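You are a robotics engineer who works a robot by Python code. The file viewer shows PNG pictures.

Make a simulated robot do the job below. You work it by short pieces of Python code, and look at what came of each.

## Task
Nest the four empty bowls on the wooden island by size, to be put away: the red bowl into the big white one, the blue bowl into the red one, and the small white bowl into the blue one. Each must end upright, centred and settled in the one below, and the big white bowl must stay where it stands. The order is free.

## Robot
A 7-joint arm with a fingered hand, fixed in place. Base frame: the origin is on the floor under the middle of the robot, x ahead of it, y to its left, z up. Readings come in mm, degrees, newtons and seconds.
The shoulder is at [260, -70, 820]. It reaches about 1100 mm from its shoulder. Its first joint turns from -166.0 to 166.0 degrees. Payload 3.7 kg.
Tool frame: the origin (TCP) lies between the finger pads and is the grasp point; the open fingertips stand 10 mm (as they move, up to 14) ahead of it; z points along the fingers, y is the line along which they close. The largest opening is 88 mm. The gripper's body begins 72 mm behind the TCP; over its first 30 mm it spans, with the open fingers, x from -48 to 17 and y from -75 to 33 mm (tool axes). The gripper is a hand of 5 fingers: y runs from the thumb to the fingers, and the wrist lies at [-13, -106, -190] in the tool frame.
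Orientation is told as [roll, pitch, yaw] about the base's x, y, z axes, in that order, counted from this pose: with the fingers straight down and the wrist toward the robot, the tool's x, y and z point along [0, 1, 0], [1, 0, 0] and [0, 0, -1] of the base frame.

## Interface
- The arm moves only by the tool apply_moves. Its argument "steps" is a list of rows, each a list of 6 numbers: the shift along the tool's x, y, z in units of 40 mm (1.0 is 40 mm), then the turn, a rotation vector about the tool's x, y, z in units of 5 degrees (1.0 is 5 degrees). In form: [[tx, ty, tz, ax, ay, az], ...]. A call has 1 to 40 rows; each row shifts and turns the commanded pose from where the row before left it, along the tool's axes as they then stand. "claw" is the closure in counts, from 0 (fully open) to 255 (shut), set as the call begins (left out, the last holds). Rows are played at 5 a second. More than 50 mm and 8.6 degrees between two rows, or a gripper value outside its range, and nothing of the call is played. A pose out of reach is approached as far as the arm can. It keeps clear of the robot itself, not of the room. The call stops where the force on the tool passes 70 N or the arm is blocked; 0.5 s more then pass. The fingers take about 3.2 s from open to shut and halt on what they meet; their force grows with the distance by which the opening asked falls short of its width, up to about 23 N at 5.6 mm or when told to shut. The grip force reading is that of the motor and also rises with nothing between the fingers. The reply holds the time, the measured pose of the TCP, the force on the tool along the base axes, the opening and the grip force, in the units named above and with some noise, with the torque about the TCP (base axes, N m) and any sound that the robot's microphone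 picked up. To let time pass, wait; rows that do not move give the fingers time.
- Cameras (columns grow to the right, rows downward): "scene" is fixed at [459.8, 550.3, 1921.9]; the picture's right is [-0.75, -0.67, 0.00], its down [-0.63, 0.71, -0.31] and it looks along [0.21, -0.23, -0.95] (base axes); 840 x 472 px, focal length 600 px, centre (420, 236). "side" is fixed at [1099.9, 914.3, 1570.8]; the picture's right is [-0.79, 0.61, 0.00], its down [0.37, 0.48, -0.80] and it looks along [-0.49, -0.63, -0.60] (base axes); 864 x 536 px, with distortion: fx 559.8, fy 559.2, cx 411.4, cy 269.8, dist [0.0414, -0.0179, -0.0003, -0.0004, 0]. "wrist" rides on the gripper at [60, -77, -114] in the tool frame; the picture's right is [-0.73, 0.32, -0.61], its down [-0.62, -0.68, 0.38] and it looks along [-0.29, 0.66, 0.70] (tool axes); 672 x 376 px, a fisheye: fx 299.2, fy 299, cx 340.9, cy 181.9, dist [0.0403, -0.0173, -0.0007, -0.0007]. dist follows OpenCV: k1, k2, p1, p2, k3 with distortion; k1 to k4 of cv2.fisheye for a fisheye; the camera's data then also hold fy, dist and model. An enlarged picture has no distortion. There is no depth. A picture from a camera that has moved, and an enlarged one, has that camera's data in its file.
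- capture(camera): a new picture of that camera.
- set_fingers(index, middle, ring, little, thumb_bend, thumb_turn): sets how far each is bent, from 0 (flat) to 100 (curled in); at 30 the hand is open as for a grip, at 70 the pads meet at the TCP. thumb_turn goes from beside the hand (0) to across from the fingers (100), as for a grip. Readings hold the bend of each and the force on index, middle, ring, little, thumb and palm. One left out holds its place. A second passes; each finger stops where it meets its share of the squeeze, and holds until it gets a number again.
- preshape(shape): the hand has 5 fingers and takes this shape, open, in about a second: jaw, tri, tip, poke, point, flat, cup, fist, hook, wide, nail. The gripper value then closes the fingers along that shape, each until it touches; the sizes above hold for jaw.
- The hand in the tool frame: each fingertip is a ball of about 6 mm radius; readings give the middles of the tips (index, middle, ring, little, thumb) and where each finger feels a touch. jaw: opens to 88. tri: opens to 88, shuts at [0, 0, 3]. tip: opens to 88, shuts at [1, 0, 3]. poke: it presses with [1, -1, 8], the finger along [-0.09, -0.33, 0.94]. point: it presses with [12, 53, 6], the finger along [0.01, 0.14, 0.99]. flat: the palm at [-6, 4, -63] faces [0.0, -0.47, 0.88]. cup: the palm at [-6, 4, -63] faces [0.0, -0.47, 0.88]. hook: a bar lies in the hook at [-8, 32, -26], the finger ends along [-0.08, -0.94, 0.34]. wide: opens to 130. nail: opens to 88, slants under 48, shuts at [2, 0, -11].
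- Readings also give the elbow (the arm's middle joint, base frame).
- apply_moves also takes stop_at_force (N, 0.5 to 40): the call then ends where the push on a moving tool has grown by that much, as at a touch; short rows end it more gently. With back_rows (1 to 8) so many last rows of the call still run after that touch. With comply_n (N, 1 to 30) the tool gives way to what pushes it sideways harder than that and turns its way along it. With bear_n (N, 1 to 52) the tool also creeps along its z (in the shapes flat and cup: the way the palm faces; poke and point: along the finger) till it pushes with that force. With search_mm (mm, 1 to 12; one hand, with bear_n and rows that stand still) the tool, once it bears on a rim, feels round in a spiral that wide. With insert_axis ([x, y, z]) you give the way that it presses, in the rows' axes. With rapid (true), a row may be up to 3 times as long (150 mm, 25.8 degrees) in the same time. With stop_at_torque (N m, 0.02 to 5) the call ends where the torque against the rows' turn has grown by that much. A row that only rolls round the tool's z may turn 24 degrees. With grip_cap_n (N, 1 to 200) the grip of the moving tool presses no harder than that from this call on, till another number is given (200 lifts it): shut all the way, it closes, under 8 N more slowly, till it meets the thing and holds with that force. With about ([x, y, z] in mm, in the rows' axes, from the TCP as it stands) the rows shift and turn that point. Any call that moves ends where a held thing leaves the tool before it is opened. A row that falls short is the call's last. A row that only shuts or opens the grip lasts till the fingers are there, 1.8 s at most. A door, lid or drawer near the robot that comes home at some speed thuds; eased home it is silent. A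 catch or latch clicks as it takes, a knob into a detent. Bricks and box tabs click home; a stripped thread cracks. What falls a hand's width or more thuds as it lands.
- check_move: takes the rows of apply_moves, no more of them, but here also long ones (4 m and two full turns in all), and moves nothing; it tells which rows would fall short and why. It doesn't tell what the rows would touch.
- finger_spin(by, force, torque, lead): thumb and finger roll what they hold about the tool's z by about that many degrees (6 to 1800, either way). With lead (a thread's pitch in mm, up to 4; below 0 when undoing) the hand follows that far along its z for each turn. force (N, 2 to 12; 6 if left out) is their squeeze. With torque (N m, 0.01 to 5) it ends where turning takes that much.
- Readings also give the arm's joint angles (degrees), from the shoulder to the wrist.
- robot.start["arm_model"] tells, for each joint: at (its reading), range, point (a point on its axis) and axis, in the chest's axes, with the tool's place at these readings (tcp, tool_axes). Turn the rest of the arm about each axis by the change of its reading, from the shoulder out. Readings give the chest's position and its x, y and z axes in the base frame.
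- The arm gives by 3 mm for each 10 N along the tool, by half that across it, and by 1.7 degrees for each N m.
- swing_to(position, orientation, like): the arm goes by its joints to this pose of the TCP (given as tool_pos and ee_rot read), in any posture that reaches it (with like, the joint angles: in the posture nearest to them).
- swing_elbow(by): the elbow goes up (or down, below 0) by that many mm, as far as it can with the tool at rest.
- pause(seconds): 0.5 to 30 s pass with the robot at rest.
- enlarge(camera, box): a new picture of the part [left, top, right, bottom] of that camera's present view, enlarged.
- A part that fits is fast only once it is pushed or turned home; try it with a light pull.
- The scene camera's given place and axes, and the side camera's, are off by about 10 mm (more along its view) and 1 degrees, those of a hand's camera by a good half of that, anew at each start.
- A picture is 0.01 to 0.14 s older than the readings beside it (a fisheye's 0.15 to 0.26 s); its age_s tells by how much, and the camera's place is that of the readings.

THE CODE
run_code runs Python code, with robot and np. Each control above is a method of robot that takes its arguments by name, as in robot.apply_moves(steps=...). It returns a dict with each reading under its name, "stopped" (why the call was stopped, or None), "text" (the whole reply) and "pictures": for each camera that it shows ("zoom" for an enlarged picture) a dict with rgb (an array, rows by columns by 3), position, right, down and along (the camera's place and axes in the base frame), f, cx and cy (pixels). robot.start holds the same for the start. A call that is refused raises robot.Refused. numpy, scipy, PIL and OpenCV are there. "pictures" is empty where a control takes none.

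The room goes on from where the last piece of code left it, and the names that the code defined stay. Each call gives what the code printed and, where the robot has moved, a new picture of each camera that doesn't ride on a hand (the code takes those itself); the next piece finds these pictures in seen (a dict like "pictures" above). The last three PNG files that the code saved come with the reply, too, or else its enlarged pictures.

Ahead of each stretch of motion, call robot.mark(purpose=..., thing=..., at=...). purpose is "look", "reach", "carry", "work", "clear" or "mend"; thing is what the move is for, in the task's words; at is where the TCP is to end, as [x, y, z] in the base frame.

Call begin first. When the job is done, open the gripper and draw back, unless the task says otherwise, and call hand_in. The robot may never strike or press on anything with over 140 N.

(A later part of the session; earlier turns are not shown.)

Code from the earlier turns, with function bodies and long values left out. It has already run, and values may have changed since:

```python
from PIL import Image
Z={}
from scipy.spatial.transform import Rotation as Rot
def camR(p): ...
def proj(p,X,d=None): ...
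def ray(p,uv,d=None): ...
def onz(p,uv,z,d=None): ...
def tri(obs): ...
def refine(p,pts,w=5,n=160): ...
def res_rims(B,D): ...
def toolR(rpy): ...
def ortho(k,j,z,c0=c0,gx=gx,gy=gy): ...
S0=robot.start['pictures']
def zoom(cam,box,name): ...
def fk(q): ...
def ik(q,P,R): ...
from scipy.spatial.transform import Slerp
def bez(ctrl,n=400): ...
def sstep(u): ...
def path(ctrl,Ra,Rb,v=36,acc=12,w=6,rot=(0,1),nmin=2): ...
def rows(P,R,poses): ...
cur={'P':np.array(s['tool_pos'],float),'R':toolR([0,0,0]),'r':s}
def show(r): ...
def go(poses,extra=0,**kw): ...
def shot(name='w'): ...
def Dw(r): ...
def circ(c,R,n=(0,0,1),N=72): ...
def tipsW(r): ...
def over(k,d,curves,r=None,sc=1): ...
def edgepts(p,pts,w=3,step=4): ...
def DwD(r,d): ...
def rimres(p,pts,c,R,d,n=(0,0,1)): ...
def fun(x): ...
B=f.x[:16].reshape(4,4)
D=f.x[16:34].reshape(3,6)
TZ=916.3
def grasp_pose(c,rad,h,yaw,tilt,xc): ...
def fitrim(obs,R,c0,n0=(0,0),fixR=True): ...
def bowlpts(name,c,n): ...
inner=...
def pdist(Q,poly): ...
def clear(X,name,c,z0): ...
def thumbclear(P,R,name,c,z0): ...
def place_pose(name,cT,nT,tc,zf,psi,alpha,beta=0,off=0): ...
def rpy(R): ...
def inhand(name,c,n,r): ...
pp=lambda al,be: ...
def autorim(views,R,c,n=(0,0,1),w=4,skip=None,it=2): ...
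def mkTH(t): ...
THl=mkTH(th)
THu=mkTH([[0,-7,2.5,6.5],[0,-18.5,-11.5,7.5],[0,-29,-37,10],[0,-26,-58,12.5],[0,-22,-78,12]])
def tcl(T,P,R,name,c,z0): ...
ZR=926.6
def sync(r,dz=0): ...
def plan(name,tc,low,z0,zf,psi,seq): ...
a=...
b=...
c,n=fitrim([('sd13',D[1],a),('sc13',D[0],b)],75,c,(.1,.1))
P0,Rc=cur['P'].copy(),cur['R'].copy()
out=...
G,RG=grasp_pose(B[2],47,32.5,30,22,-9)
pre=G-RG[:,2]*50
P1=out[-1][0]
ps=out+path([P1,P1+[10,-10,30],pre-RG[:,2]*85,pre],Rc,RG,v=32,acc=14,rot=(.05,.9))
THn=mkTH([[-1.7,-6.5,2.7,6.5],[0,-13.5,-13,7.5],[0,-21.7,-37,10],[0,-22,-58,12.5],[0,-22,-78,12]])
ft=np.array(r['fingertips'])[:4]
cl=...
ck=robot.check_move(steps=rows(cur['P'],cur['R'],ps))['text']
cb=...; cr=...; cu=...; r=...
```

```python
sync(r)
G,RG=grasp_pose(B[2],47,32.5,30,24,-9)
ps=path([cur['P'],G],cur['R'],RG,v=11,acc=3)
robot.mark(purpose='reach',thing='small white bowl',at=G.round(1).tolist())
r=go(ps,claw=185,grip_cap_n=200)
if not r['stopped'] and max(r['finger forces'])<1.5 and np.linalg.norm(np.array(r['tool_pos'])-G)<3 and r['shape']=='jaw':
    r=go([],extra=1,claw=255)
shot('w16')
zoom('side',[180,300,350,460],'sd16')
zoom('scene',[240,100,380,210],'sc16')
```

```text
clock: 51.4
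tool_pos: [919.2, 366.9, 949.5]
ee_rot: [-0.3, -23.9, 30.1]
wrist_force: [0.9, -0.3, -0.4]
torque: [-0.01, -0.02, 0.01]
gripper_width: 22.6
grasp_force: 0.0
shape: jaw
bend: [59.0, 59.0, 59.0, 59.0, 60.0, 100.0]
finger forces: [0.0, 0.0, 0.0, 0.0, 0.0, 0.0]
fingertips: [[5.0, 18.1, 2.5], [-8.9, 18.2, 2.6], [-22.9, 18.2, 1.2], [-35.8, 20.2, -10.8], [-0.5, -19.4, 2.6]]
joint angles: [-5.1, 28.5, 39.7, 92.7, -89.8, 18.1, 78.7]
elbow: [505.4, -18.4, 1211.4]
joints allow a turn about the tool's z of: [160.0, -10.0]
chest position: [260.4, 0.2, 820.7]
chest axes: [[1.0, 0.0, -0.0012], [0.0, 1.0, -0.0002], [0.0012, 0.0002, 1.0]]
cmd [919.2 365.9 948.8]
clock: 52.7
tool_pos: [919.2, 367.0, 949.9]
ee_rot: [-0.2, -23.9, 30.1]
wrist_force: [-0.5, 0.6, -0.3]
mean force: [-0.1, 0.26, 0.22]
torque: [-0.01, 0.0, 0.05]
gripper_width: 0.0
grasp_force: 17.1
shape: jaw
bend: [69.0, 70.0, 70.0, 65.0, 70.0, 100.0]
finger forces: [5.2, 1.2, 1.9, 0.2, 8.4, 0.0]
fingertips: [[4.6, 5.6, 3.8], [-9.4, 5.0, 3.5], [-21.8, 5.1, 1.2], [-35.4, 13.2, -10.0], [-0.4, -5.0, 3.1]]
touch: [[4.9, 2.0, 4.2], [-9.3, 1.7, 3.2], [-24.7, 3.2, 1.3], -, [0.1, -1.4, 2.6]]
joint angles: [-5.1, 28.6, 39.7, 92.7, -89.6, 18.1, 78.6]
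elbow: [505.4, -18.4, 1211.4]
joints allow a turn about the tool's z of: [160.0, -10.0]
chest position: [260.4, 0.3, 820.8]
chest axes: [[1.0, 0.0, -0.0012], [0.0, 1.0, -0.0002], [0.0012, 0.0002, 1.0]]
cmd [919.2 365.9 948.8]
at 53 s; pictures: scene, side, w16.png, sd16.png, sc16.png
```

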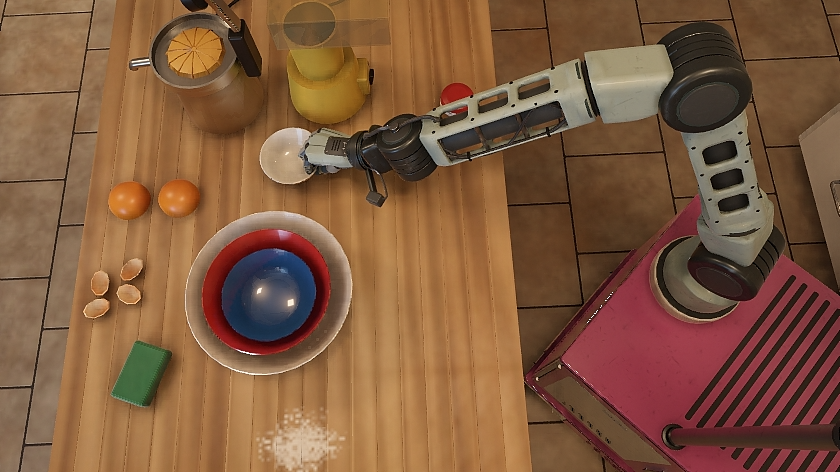

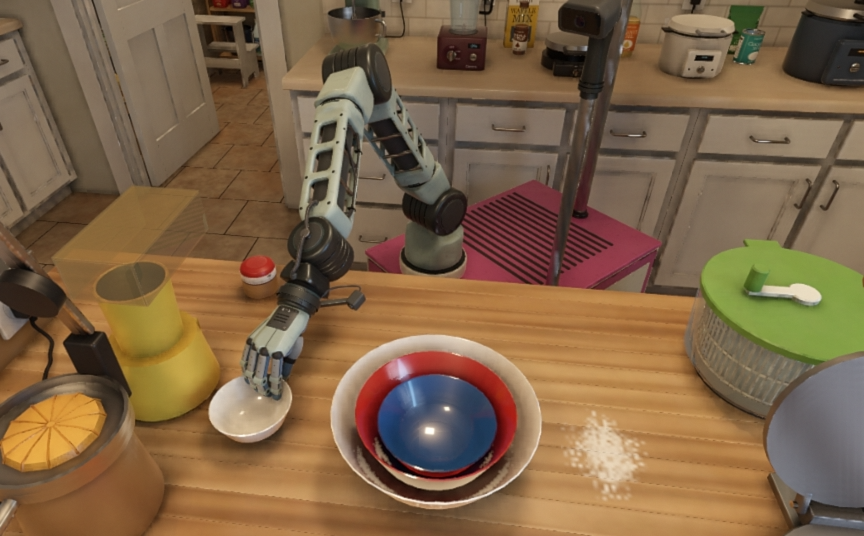

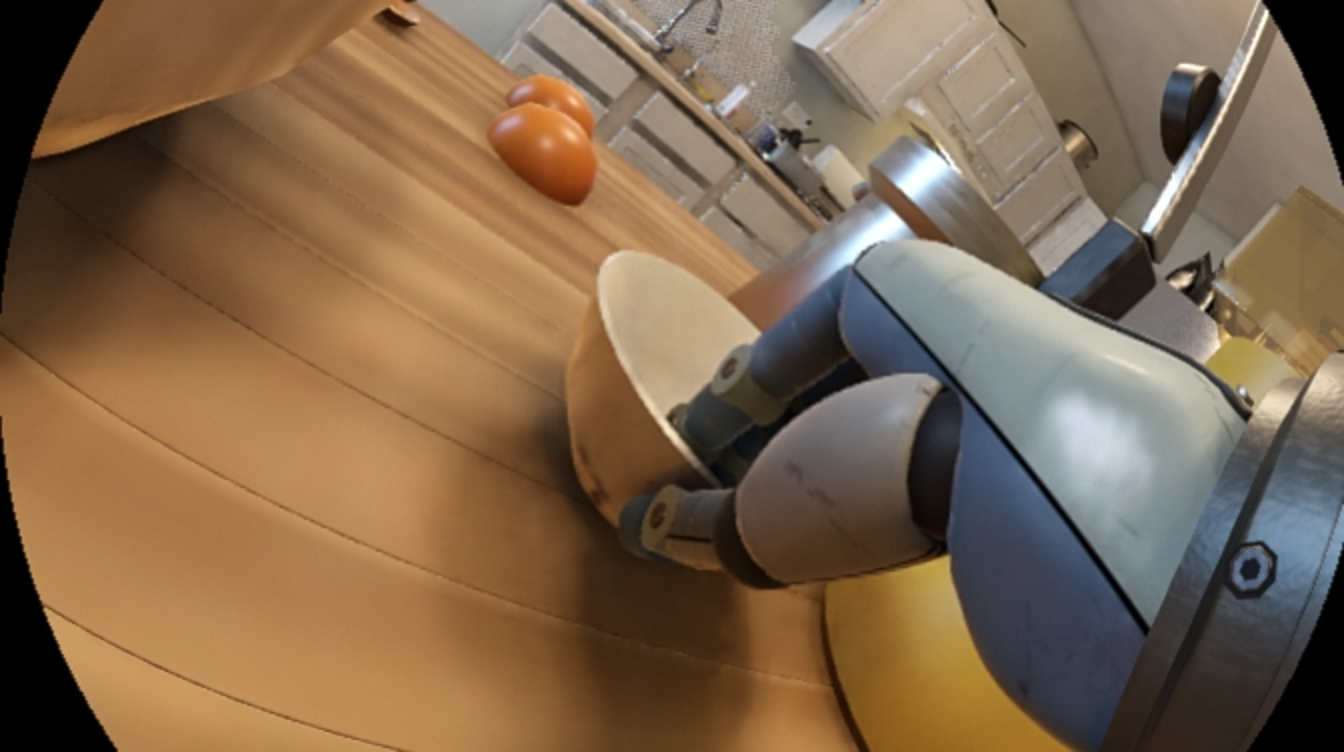

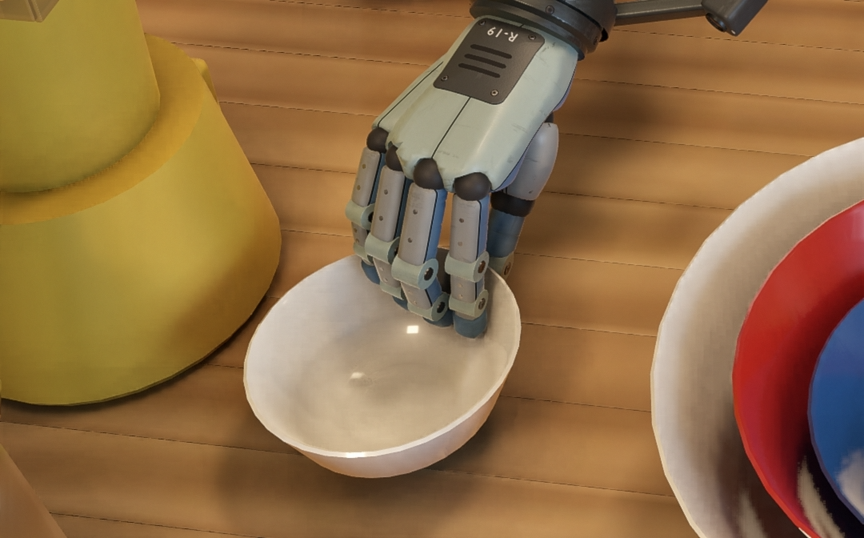

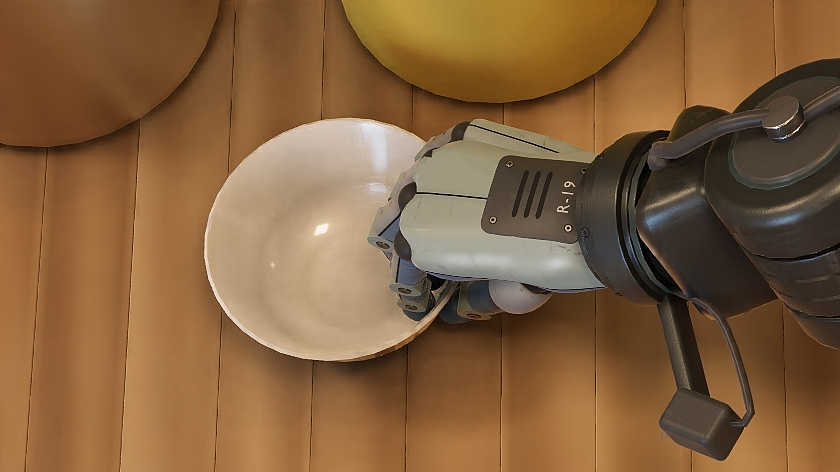

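```python
sync(r)
ZU=938.1
u=np.array([np.cos(np.radians(30)),np.sin(np.radians(30)),0])
H=np.array([cu[0],cu[1],1018])-u*43; RH=toolR([-1.5,-28,43]); P0=cur['P'].copy()
ps=path([P0,P0+[0,0,90],P0+[-25,35,155],H+[25,-35,115],H+[0,0,75],H],cur['R'],RH,v=24,acc=4,rot=(0.05,.8))
ok=True
for cc,nn in (([-9,49,3.2],[0,.407,-.914]),([-14,44,20],[-.1,.69,-.717])):
    cl=[round(float(min(clear(X,'big',cb,TZ).min(),clear(X,'red',cr,ZR).min(),clear(X,'blue',cu,ZU).min()))) for X in (bowlpts('small',p+R@cc,R@nn) for p,R in ps)];print(cl); ok&=min(cl[:-4])>20 and min(cl)>7
camc=[round(float(clear((p+R@np.array([60,-77,-114]))[None],'big',cb,TZ)[0])) for p,R in ps];print('cam',camc,'thumb',tcl(THu,*ps[-1],'red',cr,ZR))
ck=robot.check_move(steps=rows(cur['P'],cur['R'],ps))['text'];print(ck)
if ok and ck.startswith('every row') and min(camc)>55:
    robot.mark(purpose='carry',thing='small white bowl',at=(np.array([cu[0],cu[1],982])-u*46).round(1).tolist())
    r=go(ps,extra=2)
    shot('w17')
    zoom('side',[350,310,530,480],'sd17')
    zoom('scene',[200,225,360,360],'sc17')
```

```text
[80, 78, 73, 66, 59, 54, 49, 43, 37, 34, 41, 47, 50, 51, 54, 58, 52, 47, 40, 34, 30, 29]
[89, 86, 81, 74, 66, 57, 49, 37, 29, 21, 22, 26, 29, 31, 39, 41, 39, 31, 25, 19, 16, 14]
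cam [80, 81, 83, 87, 94, 104, 114, 124, 133, 140, 145, 148, 149, 148, 143, 134, 120, 106, 95, 86, 81, 79] thumb 14.0
every row is in reach
fingertips at the last pose, as now bent (base frame): [[764.0, 562.0, 1017.0], [772.0, 551.0, 1017.0], [782.0, 540.0, 1020.0], [791.0, 532.0, 1033.0], [760.0, 551.0, 1012.0]]
clock: 57.7
tool_pos: [760.1, 553.1, 1017.0]
ee_rot: [-1.8, -28.3, 43.1]
wrist_force: [1.0, -0.1, -1.5]
mean force: [-0.51, -0.21, -1.63]
torque: [-0.02, 0.06, 0.01]
gripper_width: 0.0
grasp_force: 23.2
shape: jaw
bend: [67.0, 71.0, 71.0, 70.0, 70.0, 100.0]
finger forces: [17.4, 3.9, 1.2, 1.2, 24.5, 0.0]
fingertips: [[5.3, 8.3, 4.4], [-9.6, 5.4, 2.2], [-21.5, 3.9, -0.3], [-35.5, 8.9, -11.4], [1.3, -3.9, 2.2]]
touch: [[4.9, 4.4, 3.1], [-9.2, 1.0, 2.1], [-25.0, -0.1, -0.8], [-37.1, 5.6, -10.5], [-0.2, -0.1, 2.7]]
joint angles: [-21.7, 27.5, 45.0, 87.9, -89.1, 27.2, 77.5]
elbow: [471.2, 45.8, 1220.5]
joints allow a turn about the tool's z of: [130.0, -140.0]
chest position: [260.3, 0.5, 820.8]
chest axes: [[1.0, 0.0, -0.0012], [0.0, 1.0, -0.0005], [0.0012, 0.0005, 1.0]]
cmd [ 760.8  554.5 1018. ]
at 58 s; pictures: scene, side, w17.png, sd17.png, sc17.png
```

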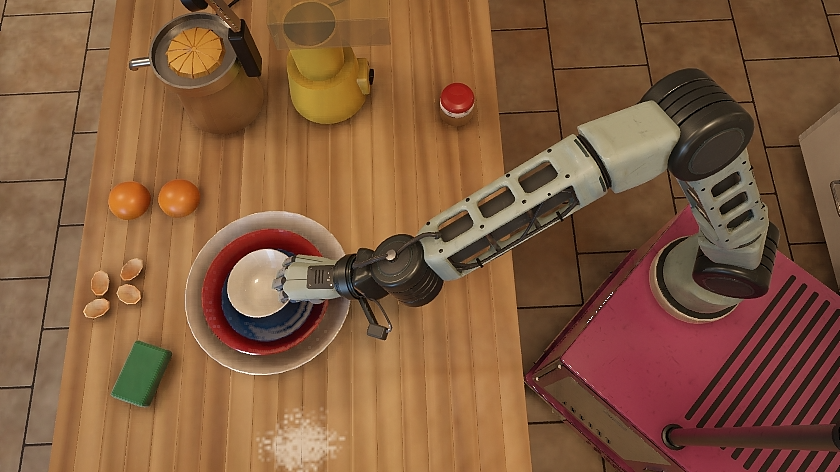

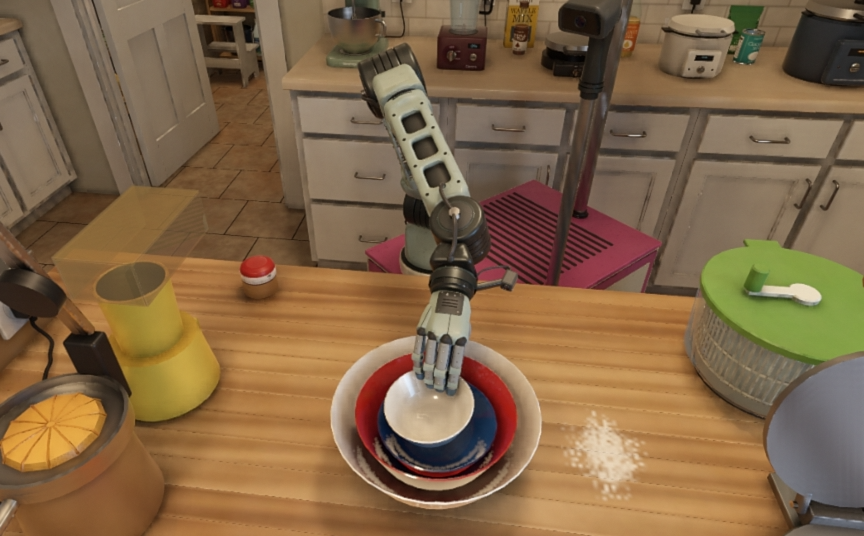

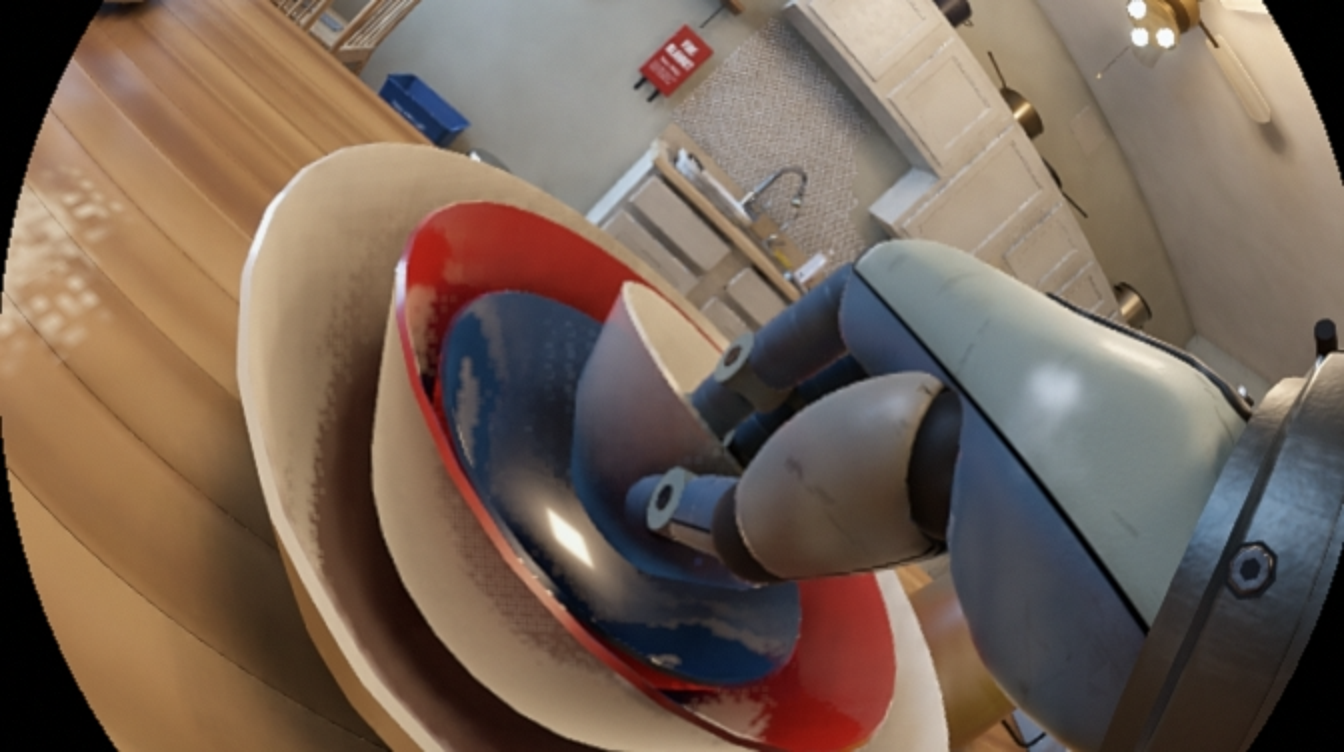

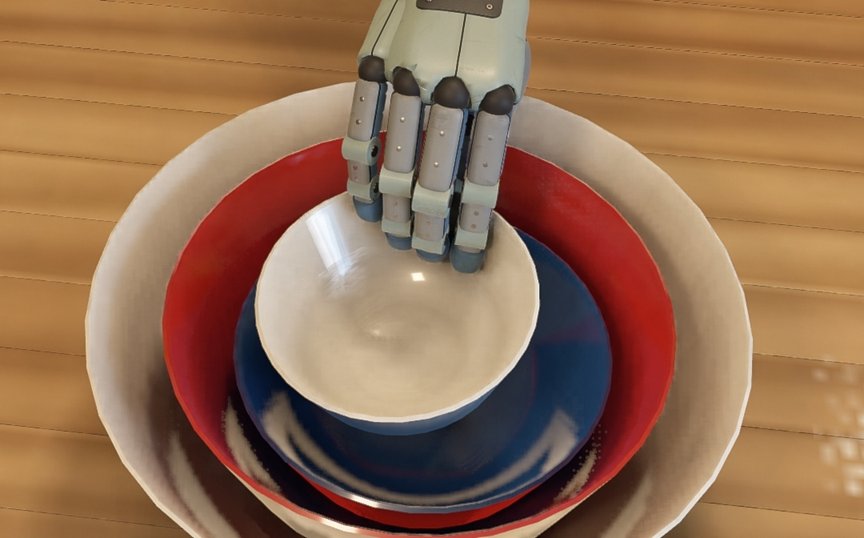

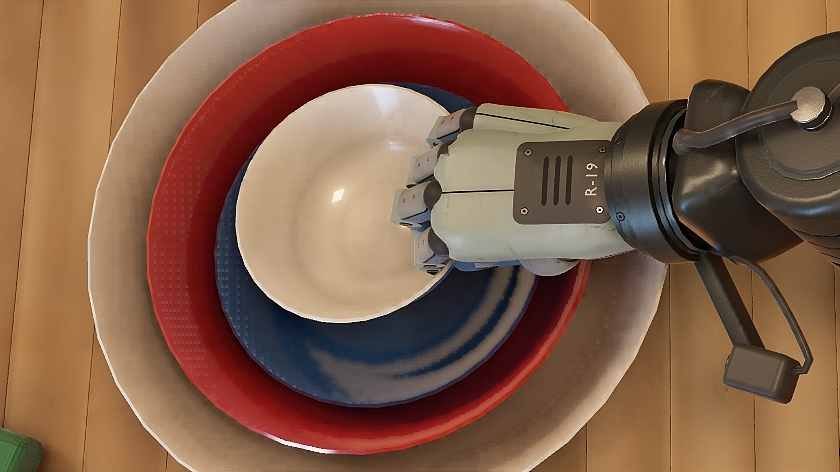

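```python
a=edgepts(Z['sd17'],[(343,192),(312,209),(282,237),(262,272),(255,312),(264,352),(292,389),(340,414),(395,423),(450,412),(497,384),(528,343),(540,295),(531,253),(505,220)],3)
b=edgepts(Z['sc17'],[(445,109),(415,92),(372,84),(325,93),(280,122),(248,165),(236,215),(243,260),(270,297),(310,318),(345,322),(390,313),(425,293)],3)
c,n=fitrim([('sd17',D[1],a),('sc17',D[0],b)],55,[805,570,1030],(.1,.0))
cT,nT=inhand('small',c,n,r)
for k,j,pts in (('sd_blue',1,[(335,375),(375,337),(430,320),(480,327),(505,345)]),('sc_blue',0,[(350,275),(375,244),(420,232),(470,245),(490,270)])):
    for z in (6,8,10,12): 
        X=onz(Z[k],pts,TZ+z,D[j]); print(k,z,np.linalg.norm(X[:,:2]-B[1,:2],axis=1).round(1))
ps=plan('small',cu,'blue',ZU,ZU+8,20,[(0,14,0,0),(0,12,0,0),(0,10,0,0),(0,8,0,0),(0,8,8,0),(0,6,14,0),(0,4,20,0),(0,2,24,0),(0,0,26,0),(0,0,30,0)])
```

```text
rim [ 807.4  570.  1030.7] n [0.124 0.011 0.992] tilt 7.1 az 5 res 0.08
foot [801.2 569.5 981. ] lowest [825.6 572.7 978. ]
[-19.6  47.1  10.5] [-0.102  0.557 -0.824]
rim at x=0 [ -0.2   5.6 -20. ] depth 19.6
sd_blue 6 [33.2 31.  30.3 29.  27.8]
sd_blue 8 [32.5 29.1 28.  27.2 26.8]
sd_blue 10 [31.9 27.3 25.7 25.5 26. ]
sd_blue 12 [31.5 25.5 23.4 23.9 25.4]
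sc_blue 6 [31.2 28.4 25.4 27.9 29.7]
sc_blue 8 [30.9 27.7 24.5 27.3 29.5]
sc_blue 10 [30.6 26.9 23.5 26.7 29.4]
sc_blue 12 [30.3 26.2 22.6 26.1 29.2]
0 14 0 [761.7 562.8 993.3] [ -0.7 -21.   42.5] wall 1.3 thumb [9.1, 1.4, -2.5] [15.4, 9.2, 7.2]
0 12 0 [760.1 562.2 991. ] [ -1.5 -22.9  42.8] wall 3.2 thumb [5.5, -2.3, -5.8] [11.3, 5.6, 3.6]
0 10 0 [758.7 561.7 988.7] [ -2.4 -24.7  43.2] wall 5.2 thumb [1.9, -6.0, -8.8] [6.9, 1.9, 0.2]
0 8 0 [757.4 561.2 986.4] [ -3.2 -26.5  43.6] wall 6.6 thumb [-1.9, -9.3, -9.4] [2.6, -2.1, -3.3]
0 8 8 [757.4 561.2 986.4] [  0.1 -19.2  42.2] wall 6.6 thumb [2.1, -5.4, -9.0] [10.0, 3.6, 1.7]
0 6 14 [756.1 560.8 984. ] [  1.7 -15.5  41.8] wall 7.2 thumb [1.5, -5.8, -8.7] [11.2, 4.1, 2.2]
0 4 20 [754.9 560.3 981.5] [  3.2 -11.7  41.4] wall 7.8 thumb [1.1, -6.5, -8.1] [11.8, 4.8, 2.9]
0 2 24 [753.7 559.9 979. ] [ 4.  -9.9 41.3] wall 8.5 thumb [-0.5, -8.1, -9.4] [11.1, 4.2, 2.2]
0 0 26 [752.7 559.5 976.5] [ 4.  -9.9 41.3] wall 9.1 thumb [-3.0, -8.9, -10.8] [9.1, 2.2, 0.3]
0 0 30 [752.7 559.5 976.5] [ 5.4 -6.2 41.1] wall 9.1 thumb [-0.8, -8.9, -9.8] [11.9, 5.1, 3.2]
at 58 s; pictures: none, as the robot has not moved
```

```python
sync(r,0.2)
t=np.array([-np.sin(np.radians(20)),np.cos(np.radians(20)),0])
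tg=np.array(cu)-1.5*t
ps=[place_pose('small',cT,nT,tg,ZU+8,20,al,be,0)[:2] for al,be in ((12,0),(11,2.5),(9.8,6),(8.6,10),(7.6,13.5),(7,15.5))]
P1,R1=ps[0];P0=cur['P'].copy(); sp=Slerp([0,1],Rot.from_matrix([cur['R'],R1]))
pre=[(P0+(P1-P0)*[w,w,u_],sp(u_).as_matrix()) for u_,w in ((.08,.15),(.24,.45),(.42,.75),(.6,.95),(.76,1),(.9,1))]
ps=pre+ps
print([(tcl(THl,p,R,'blue',cu,ZU),tcl(THl,p,R,'red',cr,ZR)) for p,R in ps])
robot.mark(purpose='carry',thing='small white bowl',at=[755.5,559.5,981])
r=go(ps,extra=2,stop_at_force=4)
shot('w18')
zoom('side',[350,310,530,490],'sd18')
zoom('scene',[200,225,360,360],'sc18')
Pm=np.array(r['tool_pos']);Rm=toolR(r['ee_rot'])
_,_,cc,nn=place_pose('small',cT,nT,cu,ZU+8,20,7,15,0)
c,n=autorim([('sd18',D[1]),('sc18',D[0])],55,cc,nn,skip=(Pm-Rm[:,0]*14,42),w=12,it=3)
```

```text
[(19.7, 18.0), (17.3, 16.6), (14.7, 15.6), (12.0, 14.5), (9.4, 13.2), (7.0, 11.8), (5.4, 11.1), (4.7, 11.1), (4.2, 11.6), (3.9, 12.6), (3.8, 13.4), (3.7, 13.7)]
clock: 60.8
tool_pos: [758.7, 562.0, 986.7]
ee_rot: [2.7, -13.0, 41.7]
wrist_force: [0.4, 0.9, 1.2]
mean force: [-0.27, -0.3, 0.62]
torque: [0.02, -0.04, -0.03]
gripper_width: 0.0
grasp_force: 23.0
shape: jaw
bend: [70.0, 71.0, 71.0, 70.0, 70.0, 100.0]
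finger forces: [16.5, 4.1, 1.3, 1.5, 23.4, 0.0]
fingertips: [[4.0, 6.4, 2.9], [-8.6, 4.2, 3.6], [-21.5, 3.9, -0.3], [-35.9, 6.6, -10.2], [0.4, -4.9, 3.6]]
touch: [[4.8, 3.4, 4.3], [-8.3, 0.7, 2.6], [-24.0, -0.4, 0.5], [-37.5, 3.4, -9.3], [-1.0, -0.6, 1.6]]
joint angles: [-19.1, 35.6, 54.3, 79.1, -64.8, 39.0, 52.2]
elbow: [525.3, 58.6, 1184.3]
joints allow a turn about the tool's z of: [110.0, -110.0]
chest position: [260.3, 0.5, 820.8]
chest axes: [[1.0, 0.0, -0.0011], [0.0, 1.0, -0.0005], [0.0011, 0.0005, 1.0]]
cmd [757.2 559.6 985.2]
rim [ 802.8  579.  1000.9] n [ 0.065 -0.012  0.998] tilt 3.8 az -10 res 0.09
rim [ 802.8  579.  1001. ] n [ 0.066 -0.012  0.998] tilt 3.8 az -10 res 0.09
rim [ 802.8  579.  1001. ] n [ 0.066 -0.012  0.998] tilt 3.8 az -10 res 0.09
at 61 s; pictures: scene, side, w18.png, sd18.png, sc18.png
```

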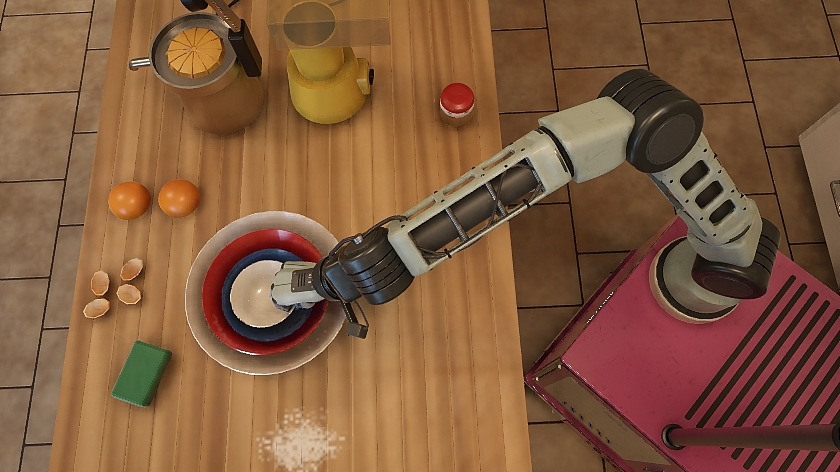

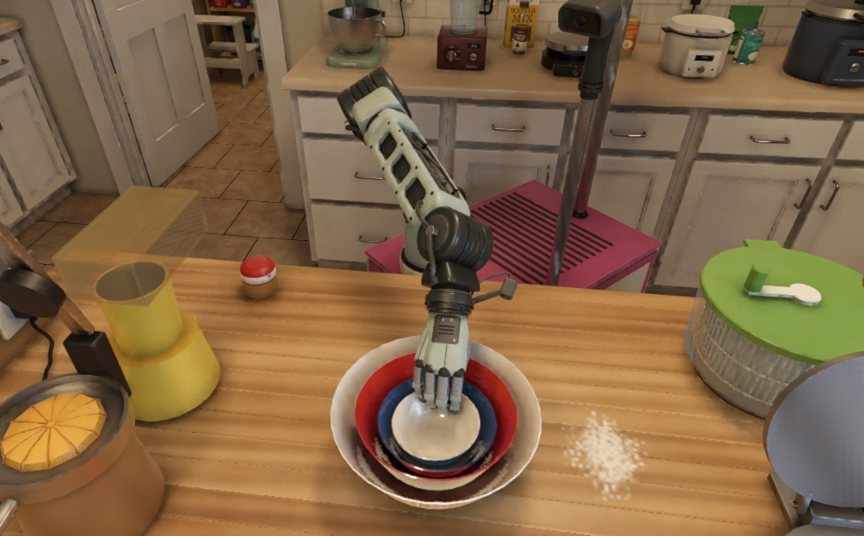

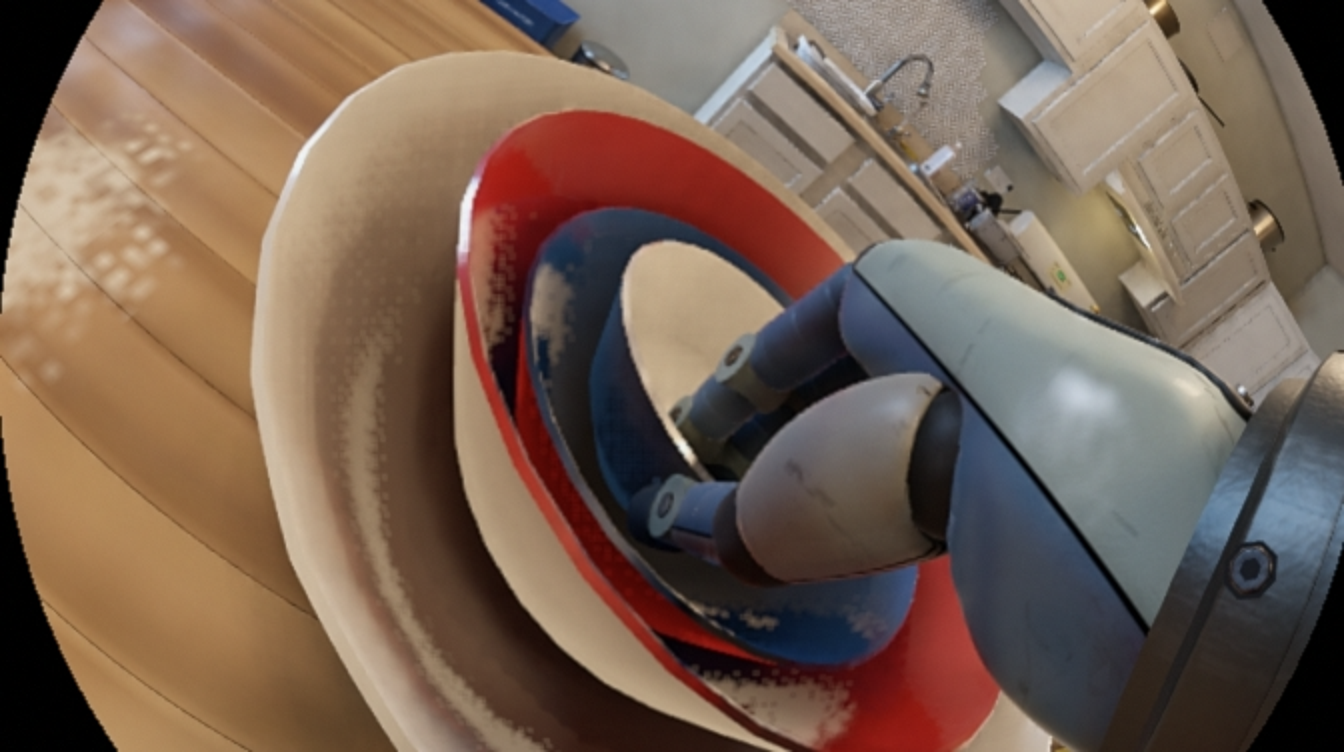

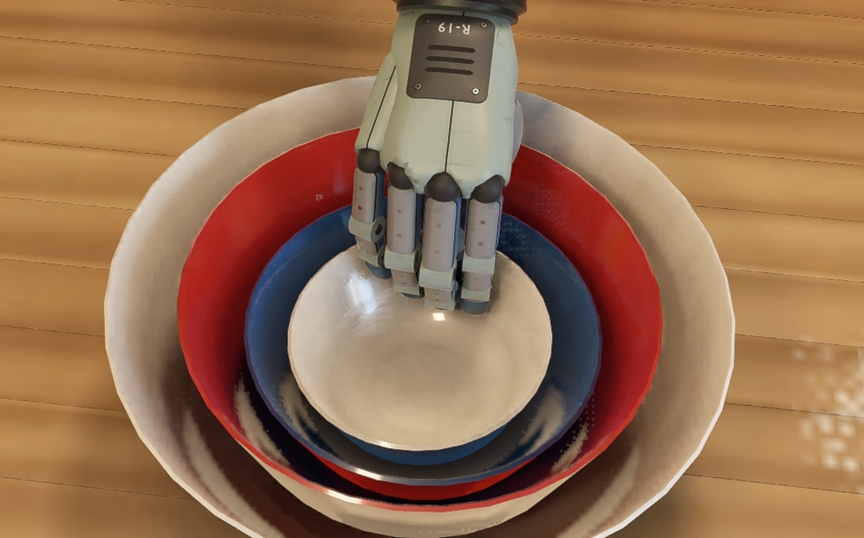

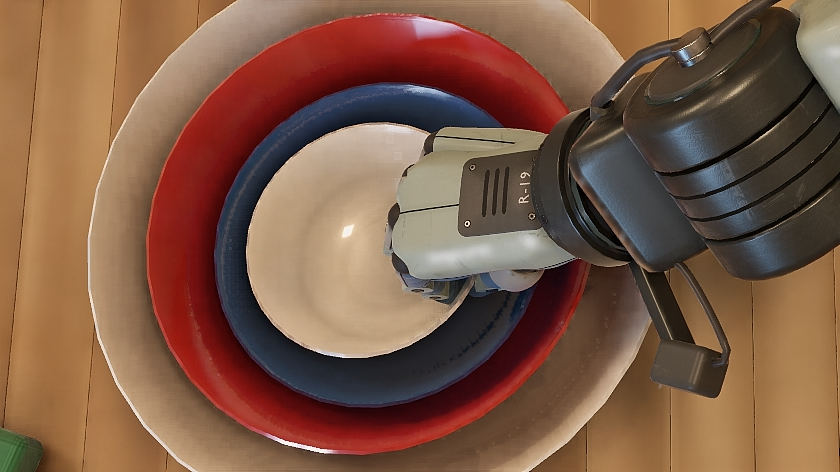

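```python
cT,nT=inhand('small',c,n,r)
sync(r,-0.6)
P0=cur['P'].copy();Rc=cur['R'].copy()
P1=P0+[-2.0,-3.0,-1.8];R1=toolR([3.0,-7,41.5])
sp=Slerp([0,1],Rot.from_matrix([Rc,R1]))
ps=[(P0+(P1-P0)*w,sp(w2).as_matrix()) for w,w2 in ((.1,.2),(.4,.55),(.8,.87),(1,1))]
cl=[[tcl(T,p,R,'blue',cu,ZU) for T in (THl,THn)] for p,R in ps];print(cl)
if np.min(cl)>1.5:
    robot.mark(purpose='carry',thing='small white bowl',at=P1.round(1).tolist())
    r=go(ps,extra=2,stop_at_force=4,grip_cap_n=9)
    if r.get('mean force',r['wrist_force'])[2]>-0.8:
        robot.mark(purpose='clear',thing='small white bowl',at=[640,430,1150])
        r=robot.set_fingers(index=60,middle=60,ring=60,little=58); print(r['text'])
shot('w19')
zoom('side',[350,310,530,490],'sd19')
zoom('scene',[200,225,360,360],'sc19')
Pm=np.array(r['tool_pos']);Rm=toolR(r['ee_rot'])
c,n=autorim([('sd19',D[1]),('sc19',D[0])],55,np.array([799.5,577,1000]),skip=(Pm-Rm[:,0]*14,42),w=10,it=3)
```

```text
foot [799.5 579.6 951.1] lowest [824.  576.4 949.4]
[-16.4  46.3  -4.7] [-0.007  0.265 -0.964]
rim at x=0 [  0.   -4.3 -18.7] depth 16.9
[[6.5, 4.1], [6.4, 4.1], [5.9, 3.6], [5.5, 3.2]]
clock: 62.2
tool_pos: [756.9, 557.1, 984.8]
ee_rot: [2.5, -7.5, 41.7]
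wrist_force: [-0.4, 0.9, 2.0]
mean force: [0.46, 0.83, 2.17]
torque: [0.05, -0.12, 0.04]
gripper_width: 0.0
grasp_force: 9.3
shape: jaw
bend: [70.0, 71.0, 70.0, 70.0, 70.0, 100.0]
finger forces: [8.3, 0.9, 1.5, 2.3, 11.8, 0.1]
fingertips: [[4.3, 4.9, 3.1], [-9.0, 4.7, 2.1], [-22.9, 4.1, 1.5], [-35.9, 6.6, -10.2], [-1.3, -6.0, 3.1]]
touch: [[5.5, 2.3, 3.8], [-8.1, 0.4, 2.8], [-24.9, 0.3, 1.8], [-37.9, 4.5, -9.0], [-0.8, -3.1, 2.0]]
joint angles: [-19.1, 37.8, 56.8, 75.2, -59.5, 45.8, 45.9]
elbow: [537.0, 62.1, 1171.6]
joints allow a turn about the tool's z of: [100.0, -100.0]
chest position: [260.3, 0.5, 820.8]
chest axes: [[1.0, 0.0, -0.0011], [0.0, 1.0, -0.0005], [0.0011, 0.0005, 1.0]]
cmd [756.7 559.  984.3]
clock: 63.5
tool_pos: [757.3, 556.7, 984.3]
ee_rot: [2.9, -7.3, 41.6]
wrist_force: [-0.3, 0.1, 0.2]
mean force: [-0.03, 0.14, 0.16]
torque: [-0.02, 0.01, 0.02]
gripper_width: 6.5
grasp_force: 0.1
shape: fingers
bend: [63.0, 63.0, 62.0, 59.0, 70.0, 100.0]
finger forces: [0.1, 0.0, 0.0, 0.1, 0.4, 0.0]
fingertips: [[4.6, 14.0, 3.4], [-7.6, 13.8, 1.0], [-22.3, 14.3, 0.4], [-39.9, 18.2, -10.4], [-1.3, -7.3, 3.9]]
joint angles: [-19.1, 37.9, 56.8, 75.1, -59.3, 45.9, 45.8]
elbow: [537.0, 62.1, 1171.6]
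chest position: [260.4, 0.5, 820.8]
chest axes: [[1.0, 0.0, -0.0012], [0.0, 1.0, -0.0005], [0.0012, 0.0005, 1.0]]
rim [799.6 577.7 999.9] n [0.015 0.014 1.   ] tilt 1.2 az 44 res 0.09
rim [799.6 577.7 999.9] n [0.015 0.015 1.   ] tilt 1.2 az 45 res 0.09
rim [799.6 577.7 999.9] n [0.015 0.014 1.   ] tilt 1.2 az 44 res 0.09
at 63 s; pictures: scene, side, w19.png, sd19.png, sc19.png
```

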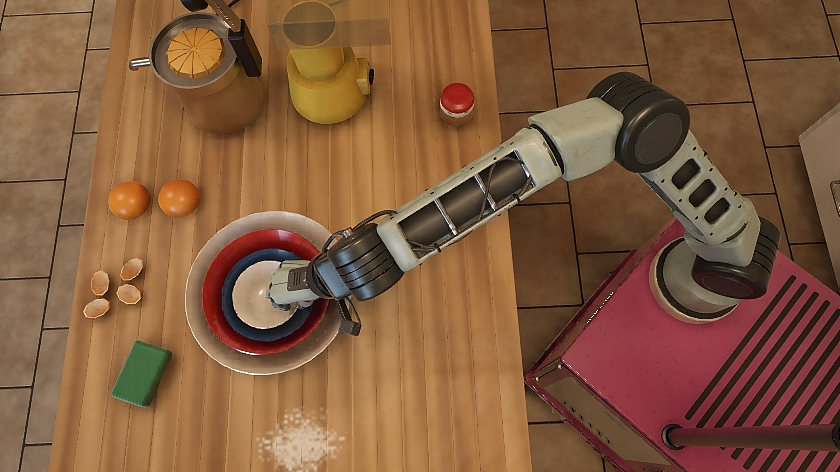

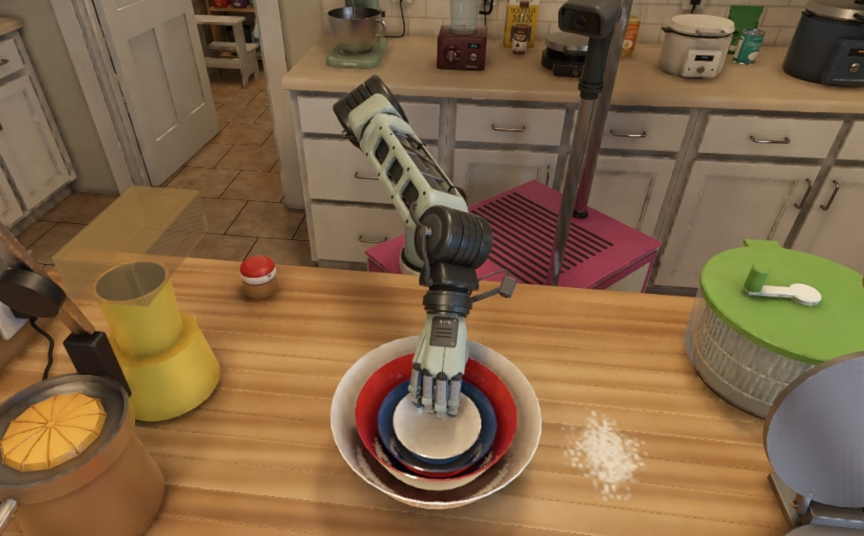

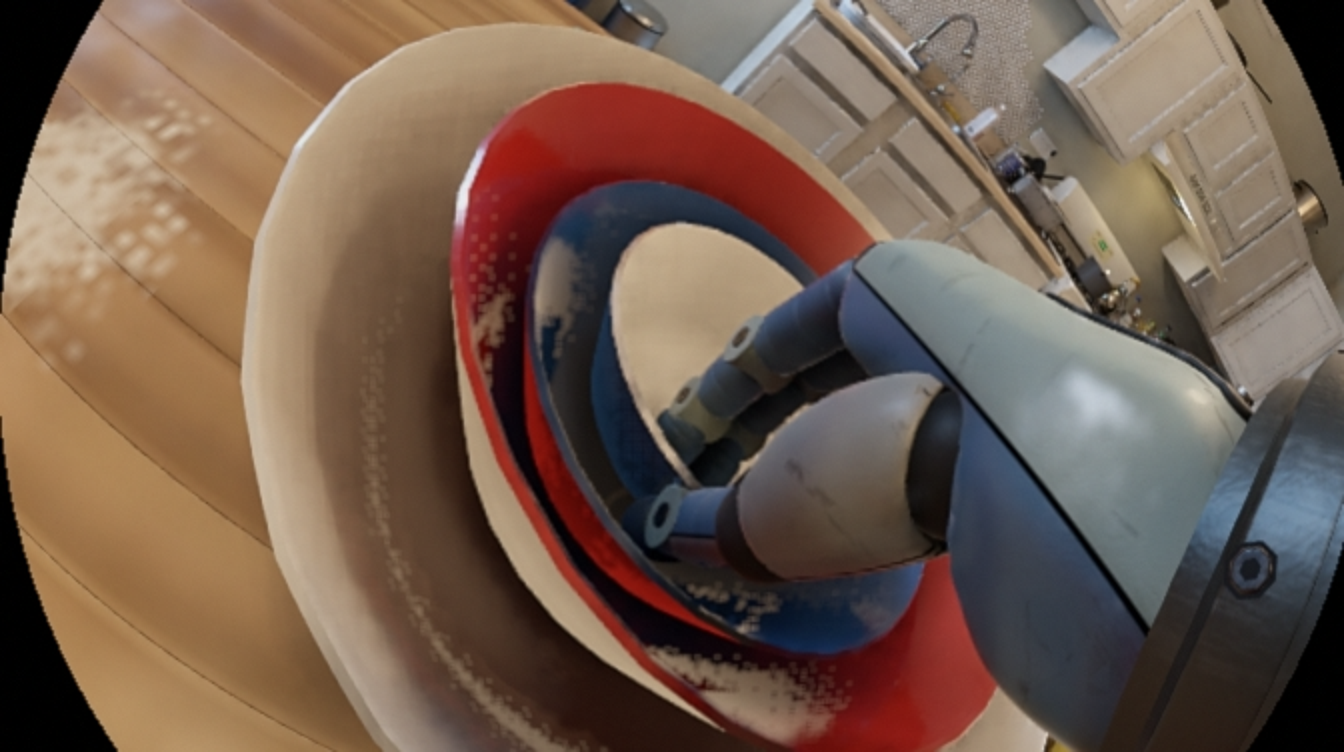

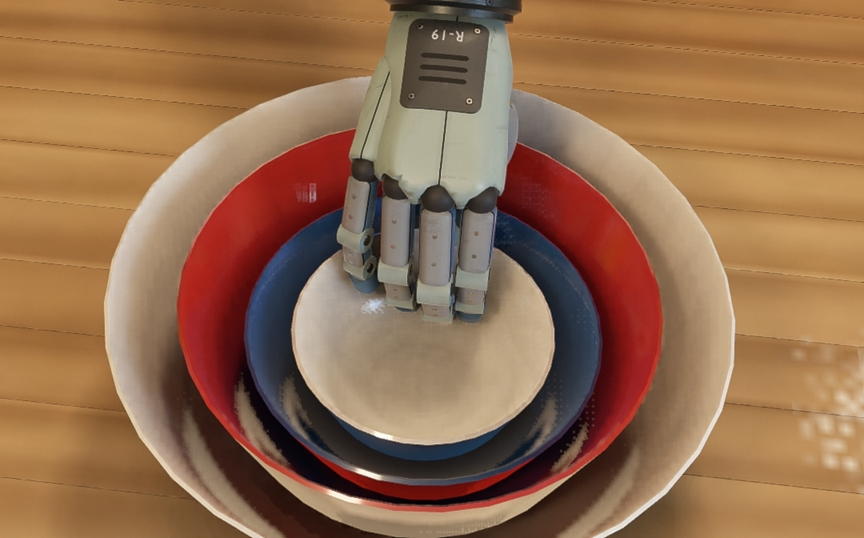

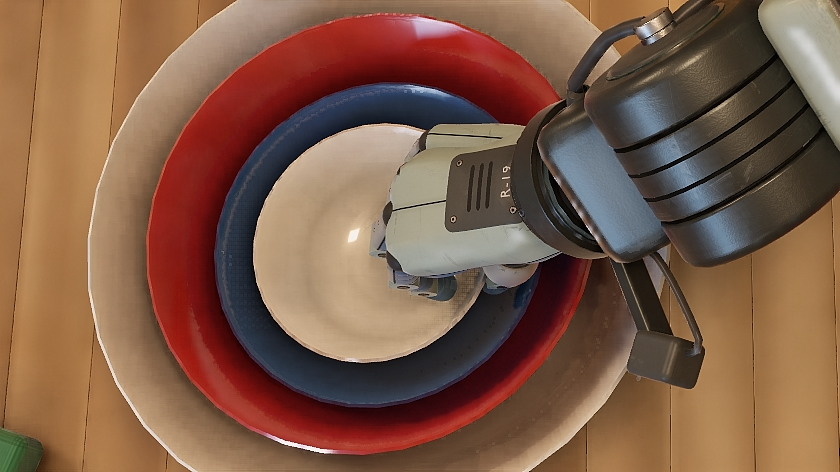

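```python
sync(r)
P0,Rc=cur['P'].copy(),cur['R'].copy()
ps=[(P0+Rc@np.array([0,y,z]),Rc) for y,z in ((-1.2,-1),(-3,-4),(-5.5,-9),(-8.5,-17),(-11,-28),(-12.5,-42),(-13,-56),(-13,-66))]
ft=np.array(r['fingertips'])[:4]
inner['small']=[(0,10),(22,10),(42,24),(52.5,50),(55,50)]
cl=[(tcl(THn,p,R,'blue',cu,ZU),tcl(THn,p,R,'red',cr,ZR),round(float(clear(p+ft@R.T,'small',c-50*n,949.5).min()-6.5),1)) for p,R in ps];print(cl)
END=np.array([650,420,1170.])
if np.min(cl)>0.5:
    robot.mark(purpose='clear',thing='nested bowls',at=END.tolist())
    r=go(ps)
    if not r['stopped'] and max(r['finger forces'])<0.6:
        P1=cur['P'].copy()
        r=go(path([P1,P1+[-15,-15,70],END],Rc,toolR([0,-5,40]),v=20,acc=8),claw=0,grip_cap_n=200,extra=2)
zoom('side',[320,290,560,520],'sd20')
zoom('scene',[165,195,385,390],'sc20')
V=[('sd20',D[1]),('sc20',D[0])]
cb,nb=autorim(V,130,cb,w=5,it=1);cr,nr=autorim(V,100,cr,w=5,it=1);cu,nu=autorim(V,75,cu,w=4,it=1);cs,ns=autorim(V,55,c,w=5,it=1)
print('big moved',np.linalg.norm(cb[:2]-B[3,:2]).round(1),'offsets',[np.linalg.norm(a[:2]-b[:2]).round(1) for a,b in ((cr,cb),(cu,cr),(cs,cu))])
now=robot.capture(camera='scene')['pictures']['scene']['rgb']; now2=robot.capture(camera='side')['pictures']['side']['rgb']
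d1=np.clip(abs(now.astype(int)-S0['scene']['rgb'])*3,0,255).astype(np.uint8); d2=np.clip(abs(now2.astype(int)-S0['side']['rgb'])*3,0,255).astype(np.uint8)
Image.fromarray(np.vstack([np.pad(d1,((0,0),(0,24),(0,0))),d2])).save('diff.png')
```

```text
[(1.7, 15.4, 3.0), (1.4, 14.5, 2.3), (1.1, 13.4, 1.5), (2.2, 13.9, 1.1), (5.5, 16.2, 4.5), (16.6, 20.9, 17.1), (30.0, 27.0, 30.8), (39.9, 32.3, 40.7)]
clock: 65.5
tool_pos: [744.6, 540.8, 1047.2]
ee_rot: [2.8, -7.4, 41.6]
wrist_force: [-0.9, 0.2, -0.2]
torque: [0.02, 0.01, 0.02]
gripper_width: 8.2
grasp_force: 0.0
shape: fingers
bend: [60.0, 60.0, 60.0, 57.0, 72.0, 100.0]
finger forces: [0.1, 0.0, 0.0, 0.0, 0.0, 0.0]
fingertips: [[4.8, 17.2, 3.0], [-9.3, 16.7, 3.0], [-23.0, 16.8, 1.4], [-37.1, 22.3, -10.0], [-0.5, -6.6, 3.9]]
joint angles: [-17.0, 35.0, 61.0, 71.9, -55.4, 51.5, 41.5]
elbow: [518.6, 45.7, 1188.1]
joints allow a turn about the tool's z of: [90.0, -100.0]
chest position: [260.4, 0.5, 820.8]
chest axes: [[1.0, 0.0, -0.0012], [0.0, 1.0, -0.0005], [0.0012, 0.0005, 1.0]]
cmd [ 743.6  540.1 1048. ]
clock: 68.6
tool_pos: [649.1, 419.7, 1170.4]
ee_rot: [0.1, -4.7, 40.1]
wrist_force: [-0.1, -0.3, 0.5]
mean force: [0.2, -0.15, -0.3]
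torque: [0.0, -0.01, 0.01]
gripper_width: 82.0
grasp_force: 0.0
shape: jaw
bend: [30.0, 30.0, 30.0, 32.0, 35.0, 97.0]
finger forces: [0.1, 0.0, 0.1, 0.1, 0.0, 0.0]
fingertips: [[5.0, 49.3, 1.3], [-9.3, 49.9, 3.4], [-22.7, 49.6, 0.0], [-36.0, 48.2, -14.9], [0.4, -49.8, 0.3]]
joint angles: [4.8, 16.3, 75.6, 79.1, -37.2, 60.1, 33.0]
elbow: [402.7, -45.2, 1262.8]
joints allow a turn about the tool's z of: [90.0, -120.0]
chest position: [260.2, 0.3, 820.8]
chest axes: [[1.0, 0.0, -0.001], [0.0, 1.0, -0.0002], [0.001, 0.0002, 1.0]]
cmd [ 650.  420. 1170.]
rim [ 796.8  570.6 1016.7] n [-0.002 -0.004  1.   ] tilt 0.3 az -120 res 0.18
rim [ 798.7  573.6 1016.8] n [ 0.    -0.007  1.   ] tilt 0.4 az -88 res 0.33
rim [798.1 576.1 998.3] n [0.003 0.    1.   ] tilt 0.2 az 4 res 0.15
rim [798.9 577.3 999.3] n [-0.001  0.004  1.   ] tilt 0.2 az 110 res 0.1
big moved 4.8 offsets [np.float64(3.6), np.float64(2.5), np.float64(1.5)]
at 69 s; pictures: scene, side, sd20.png, sc20.png, diff.png
```

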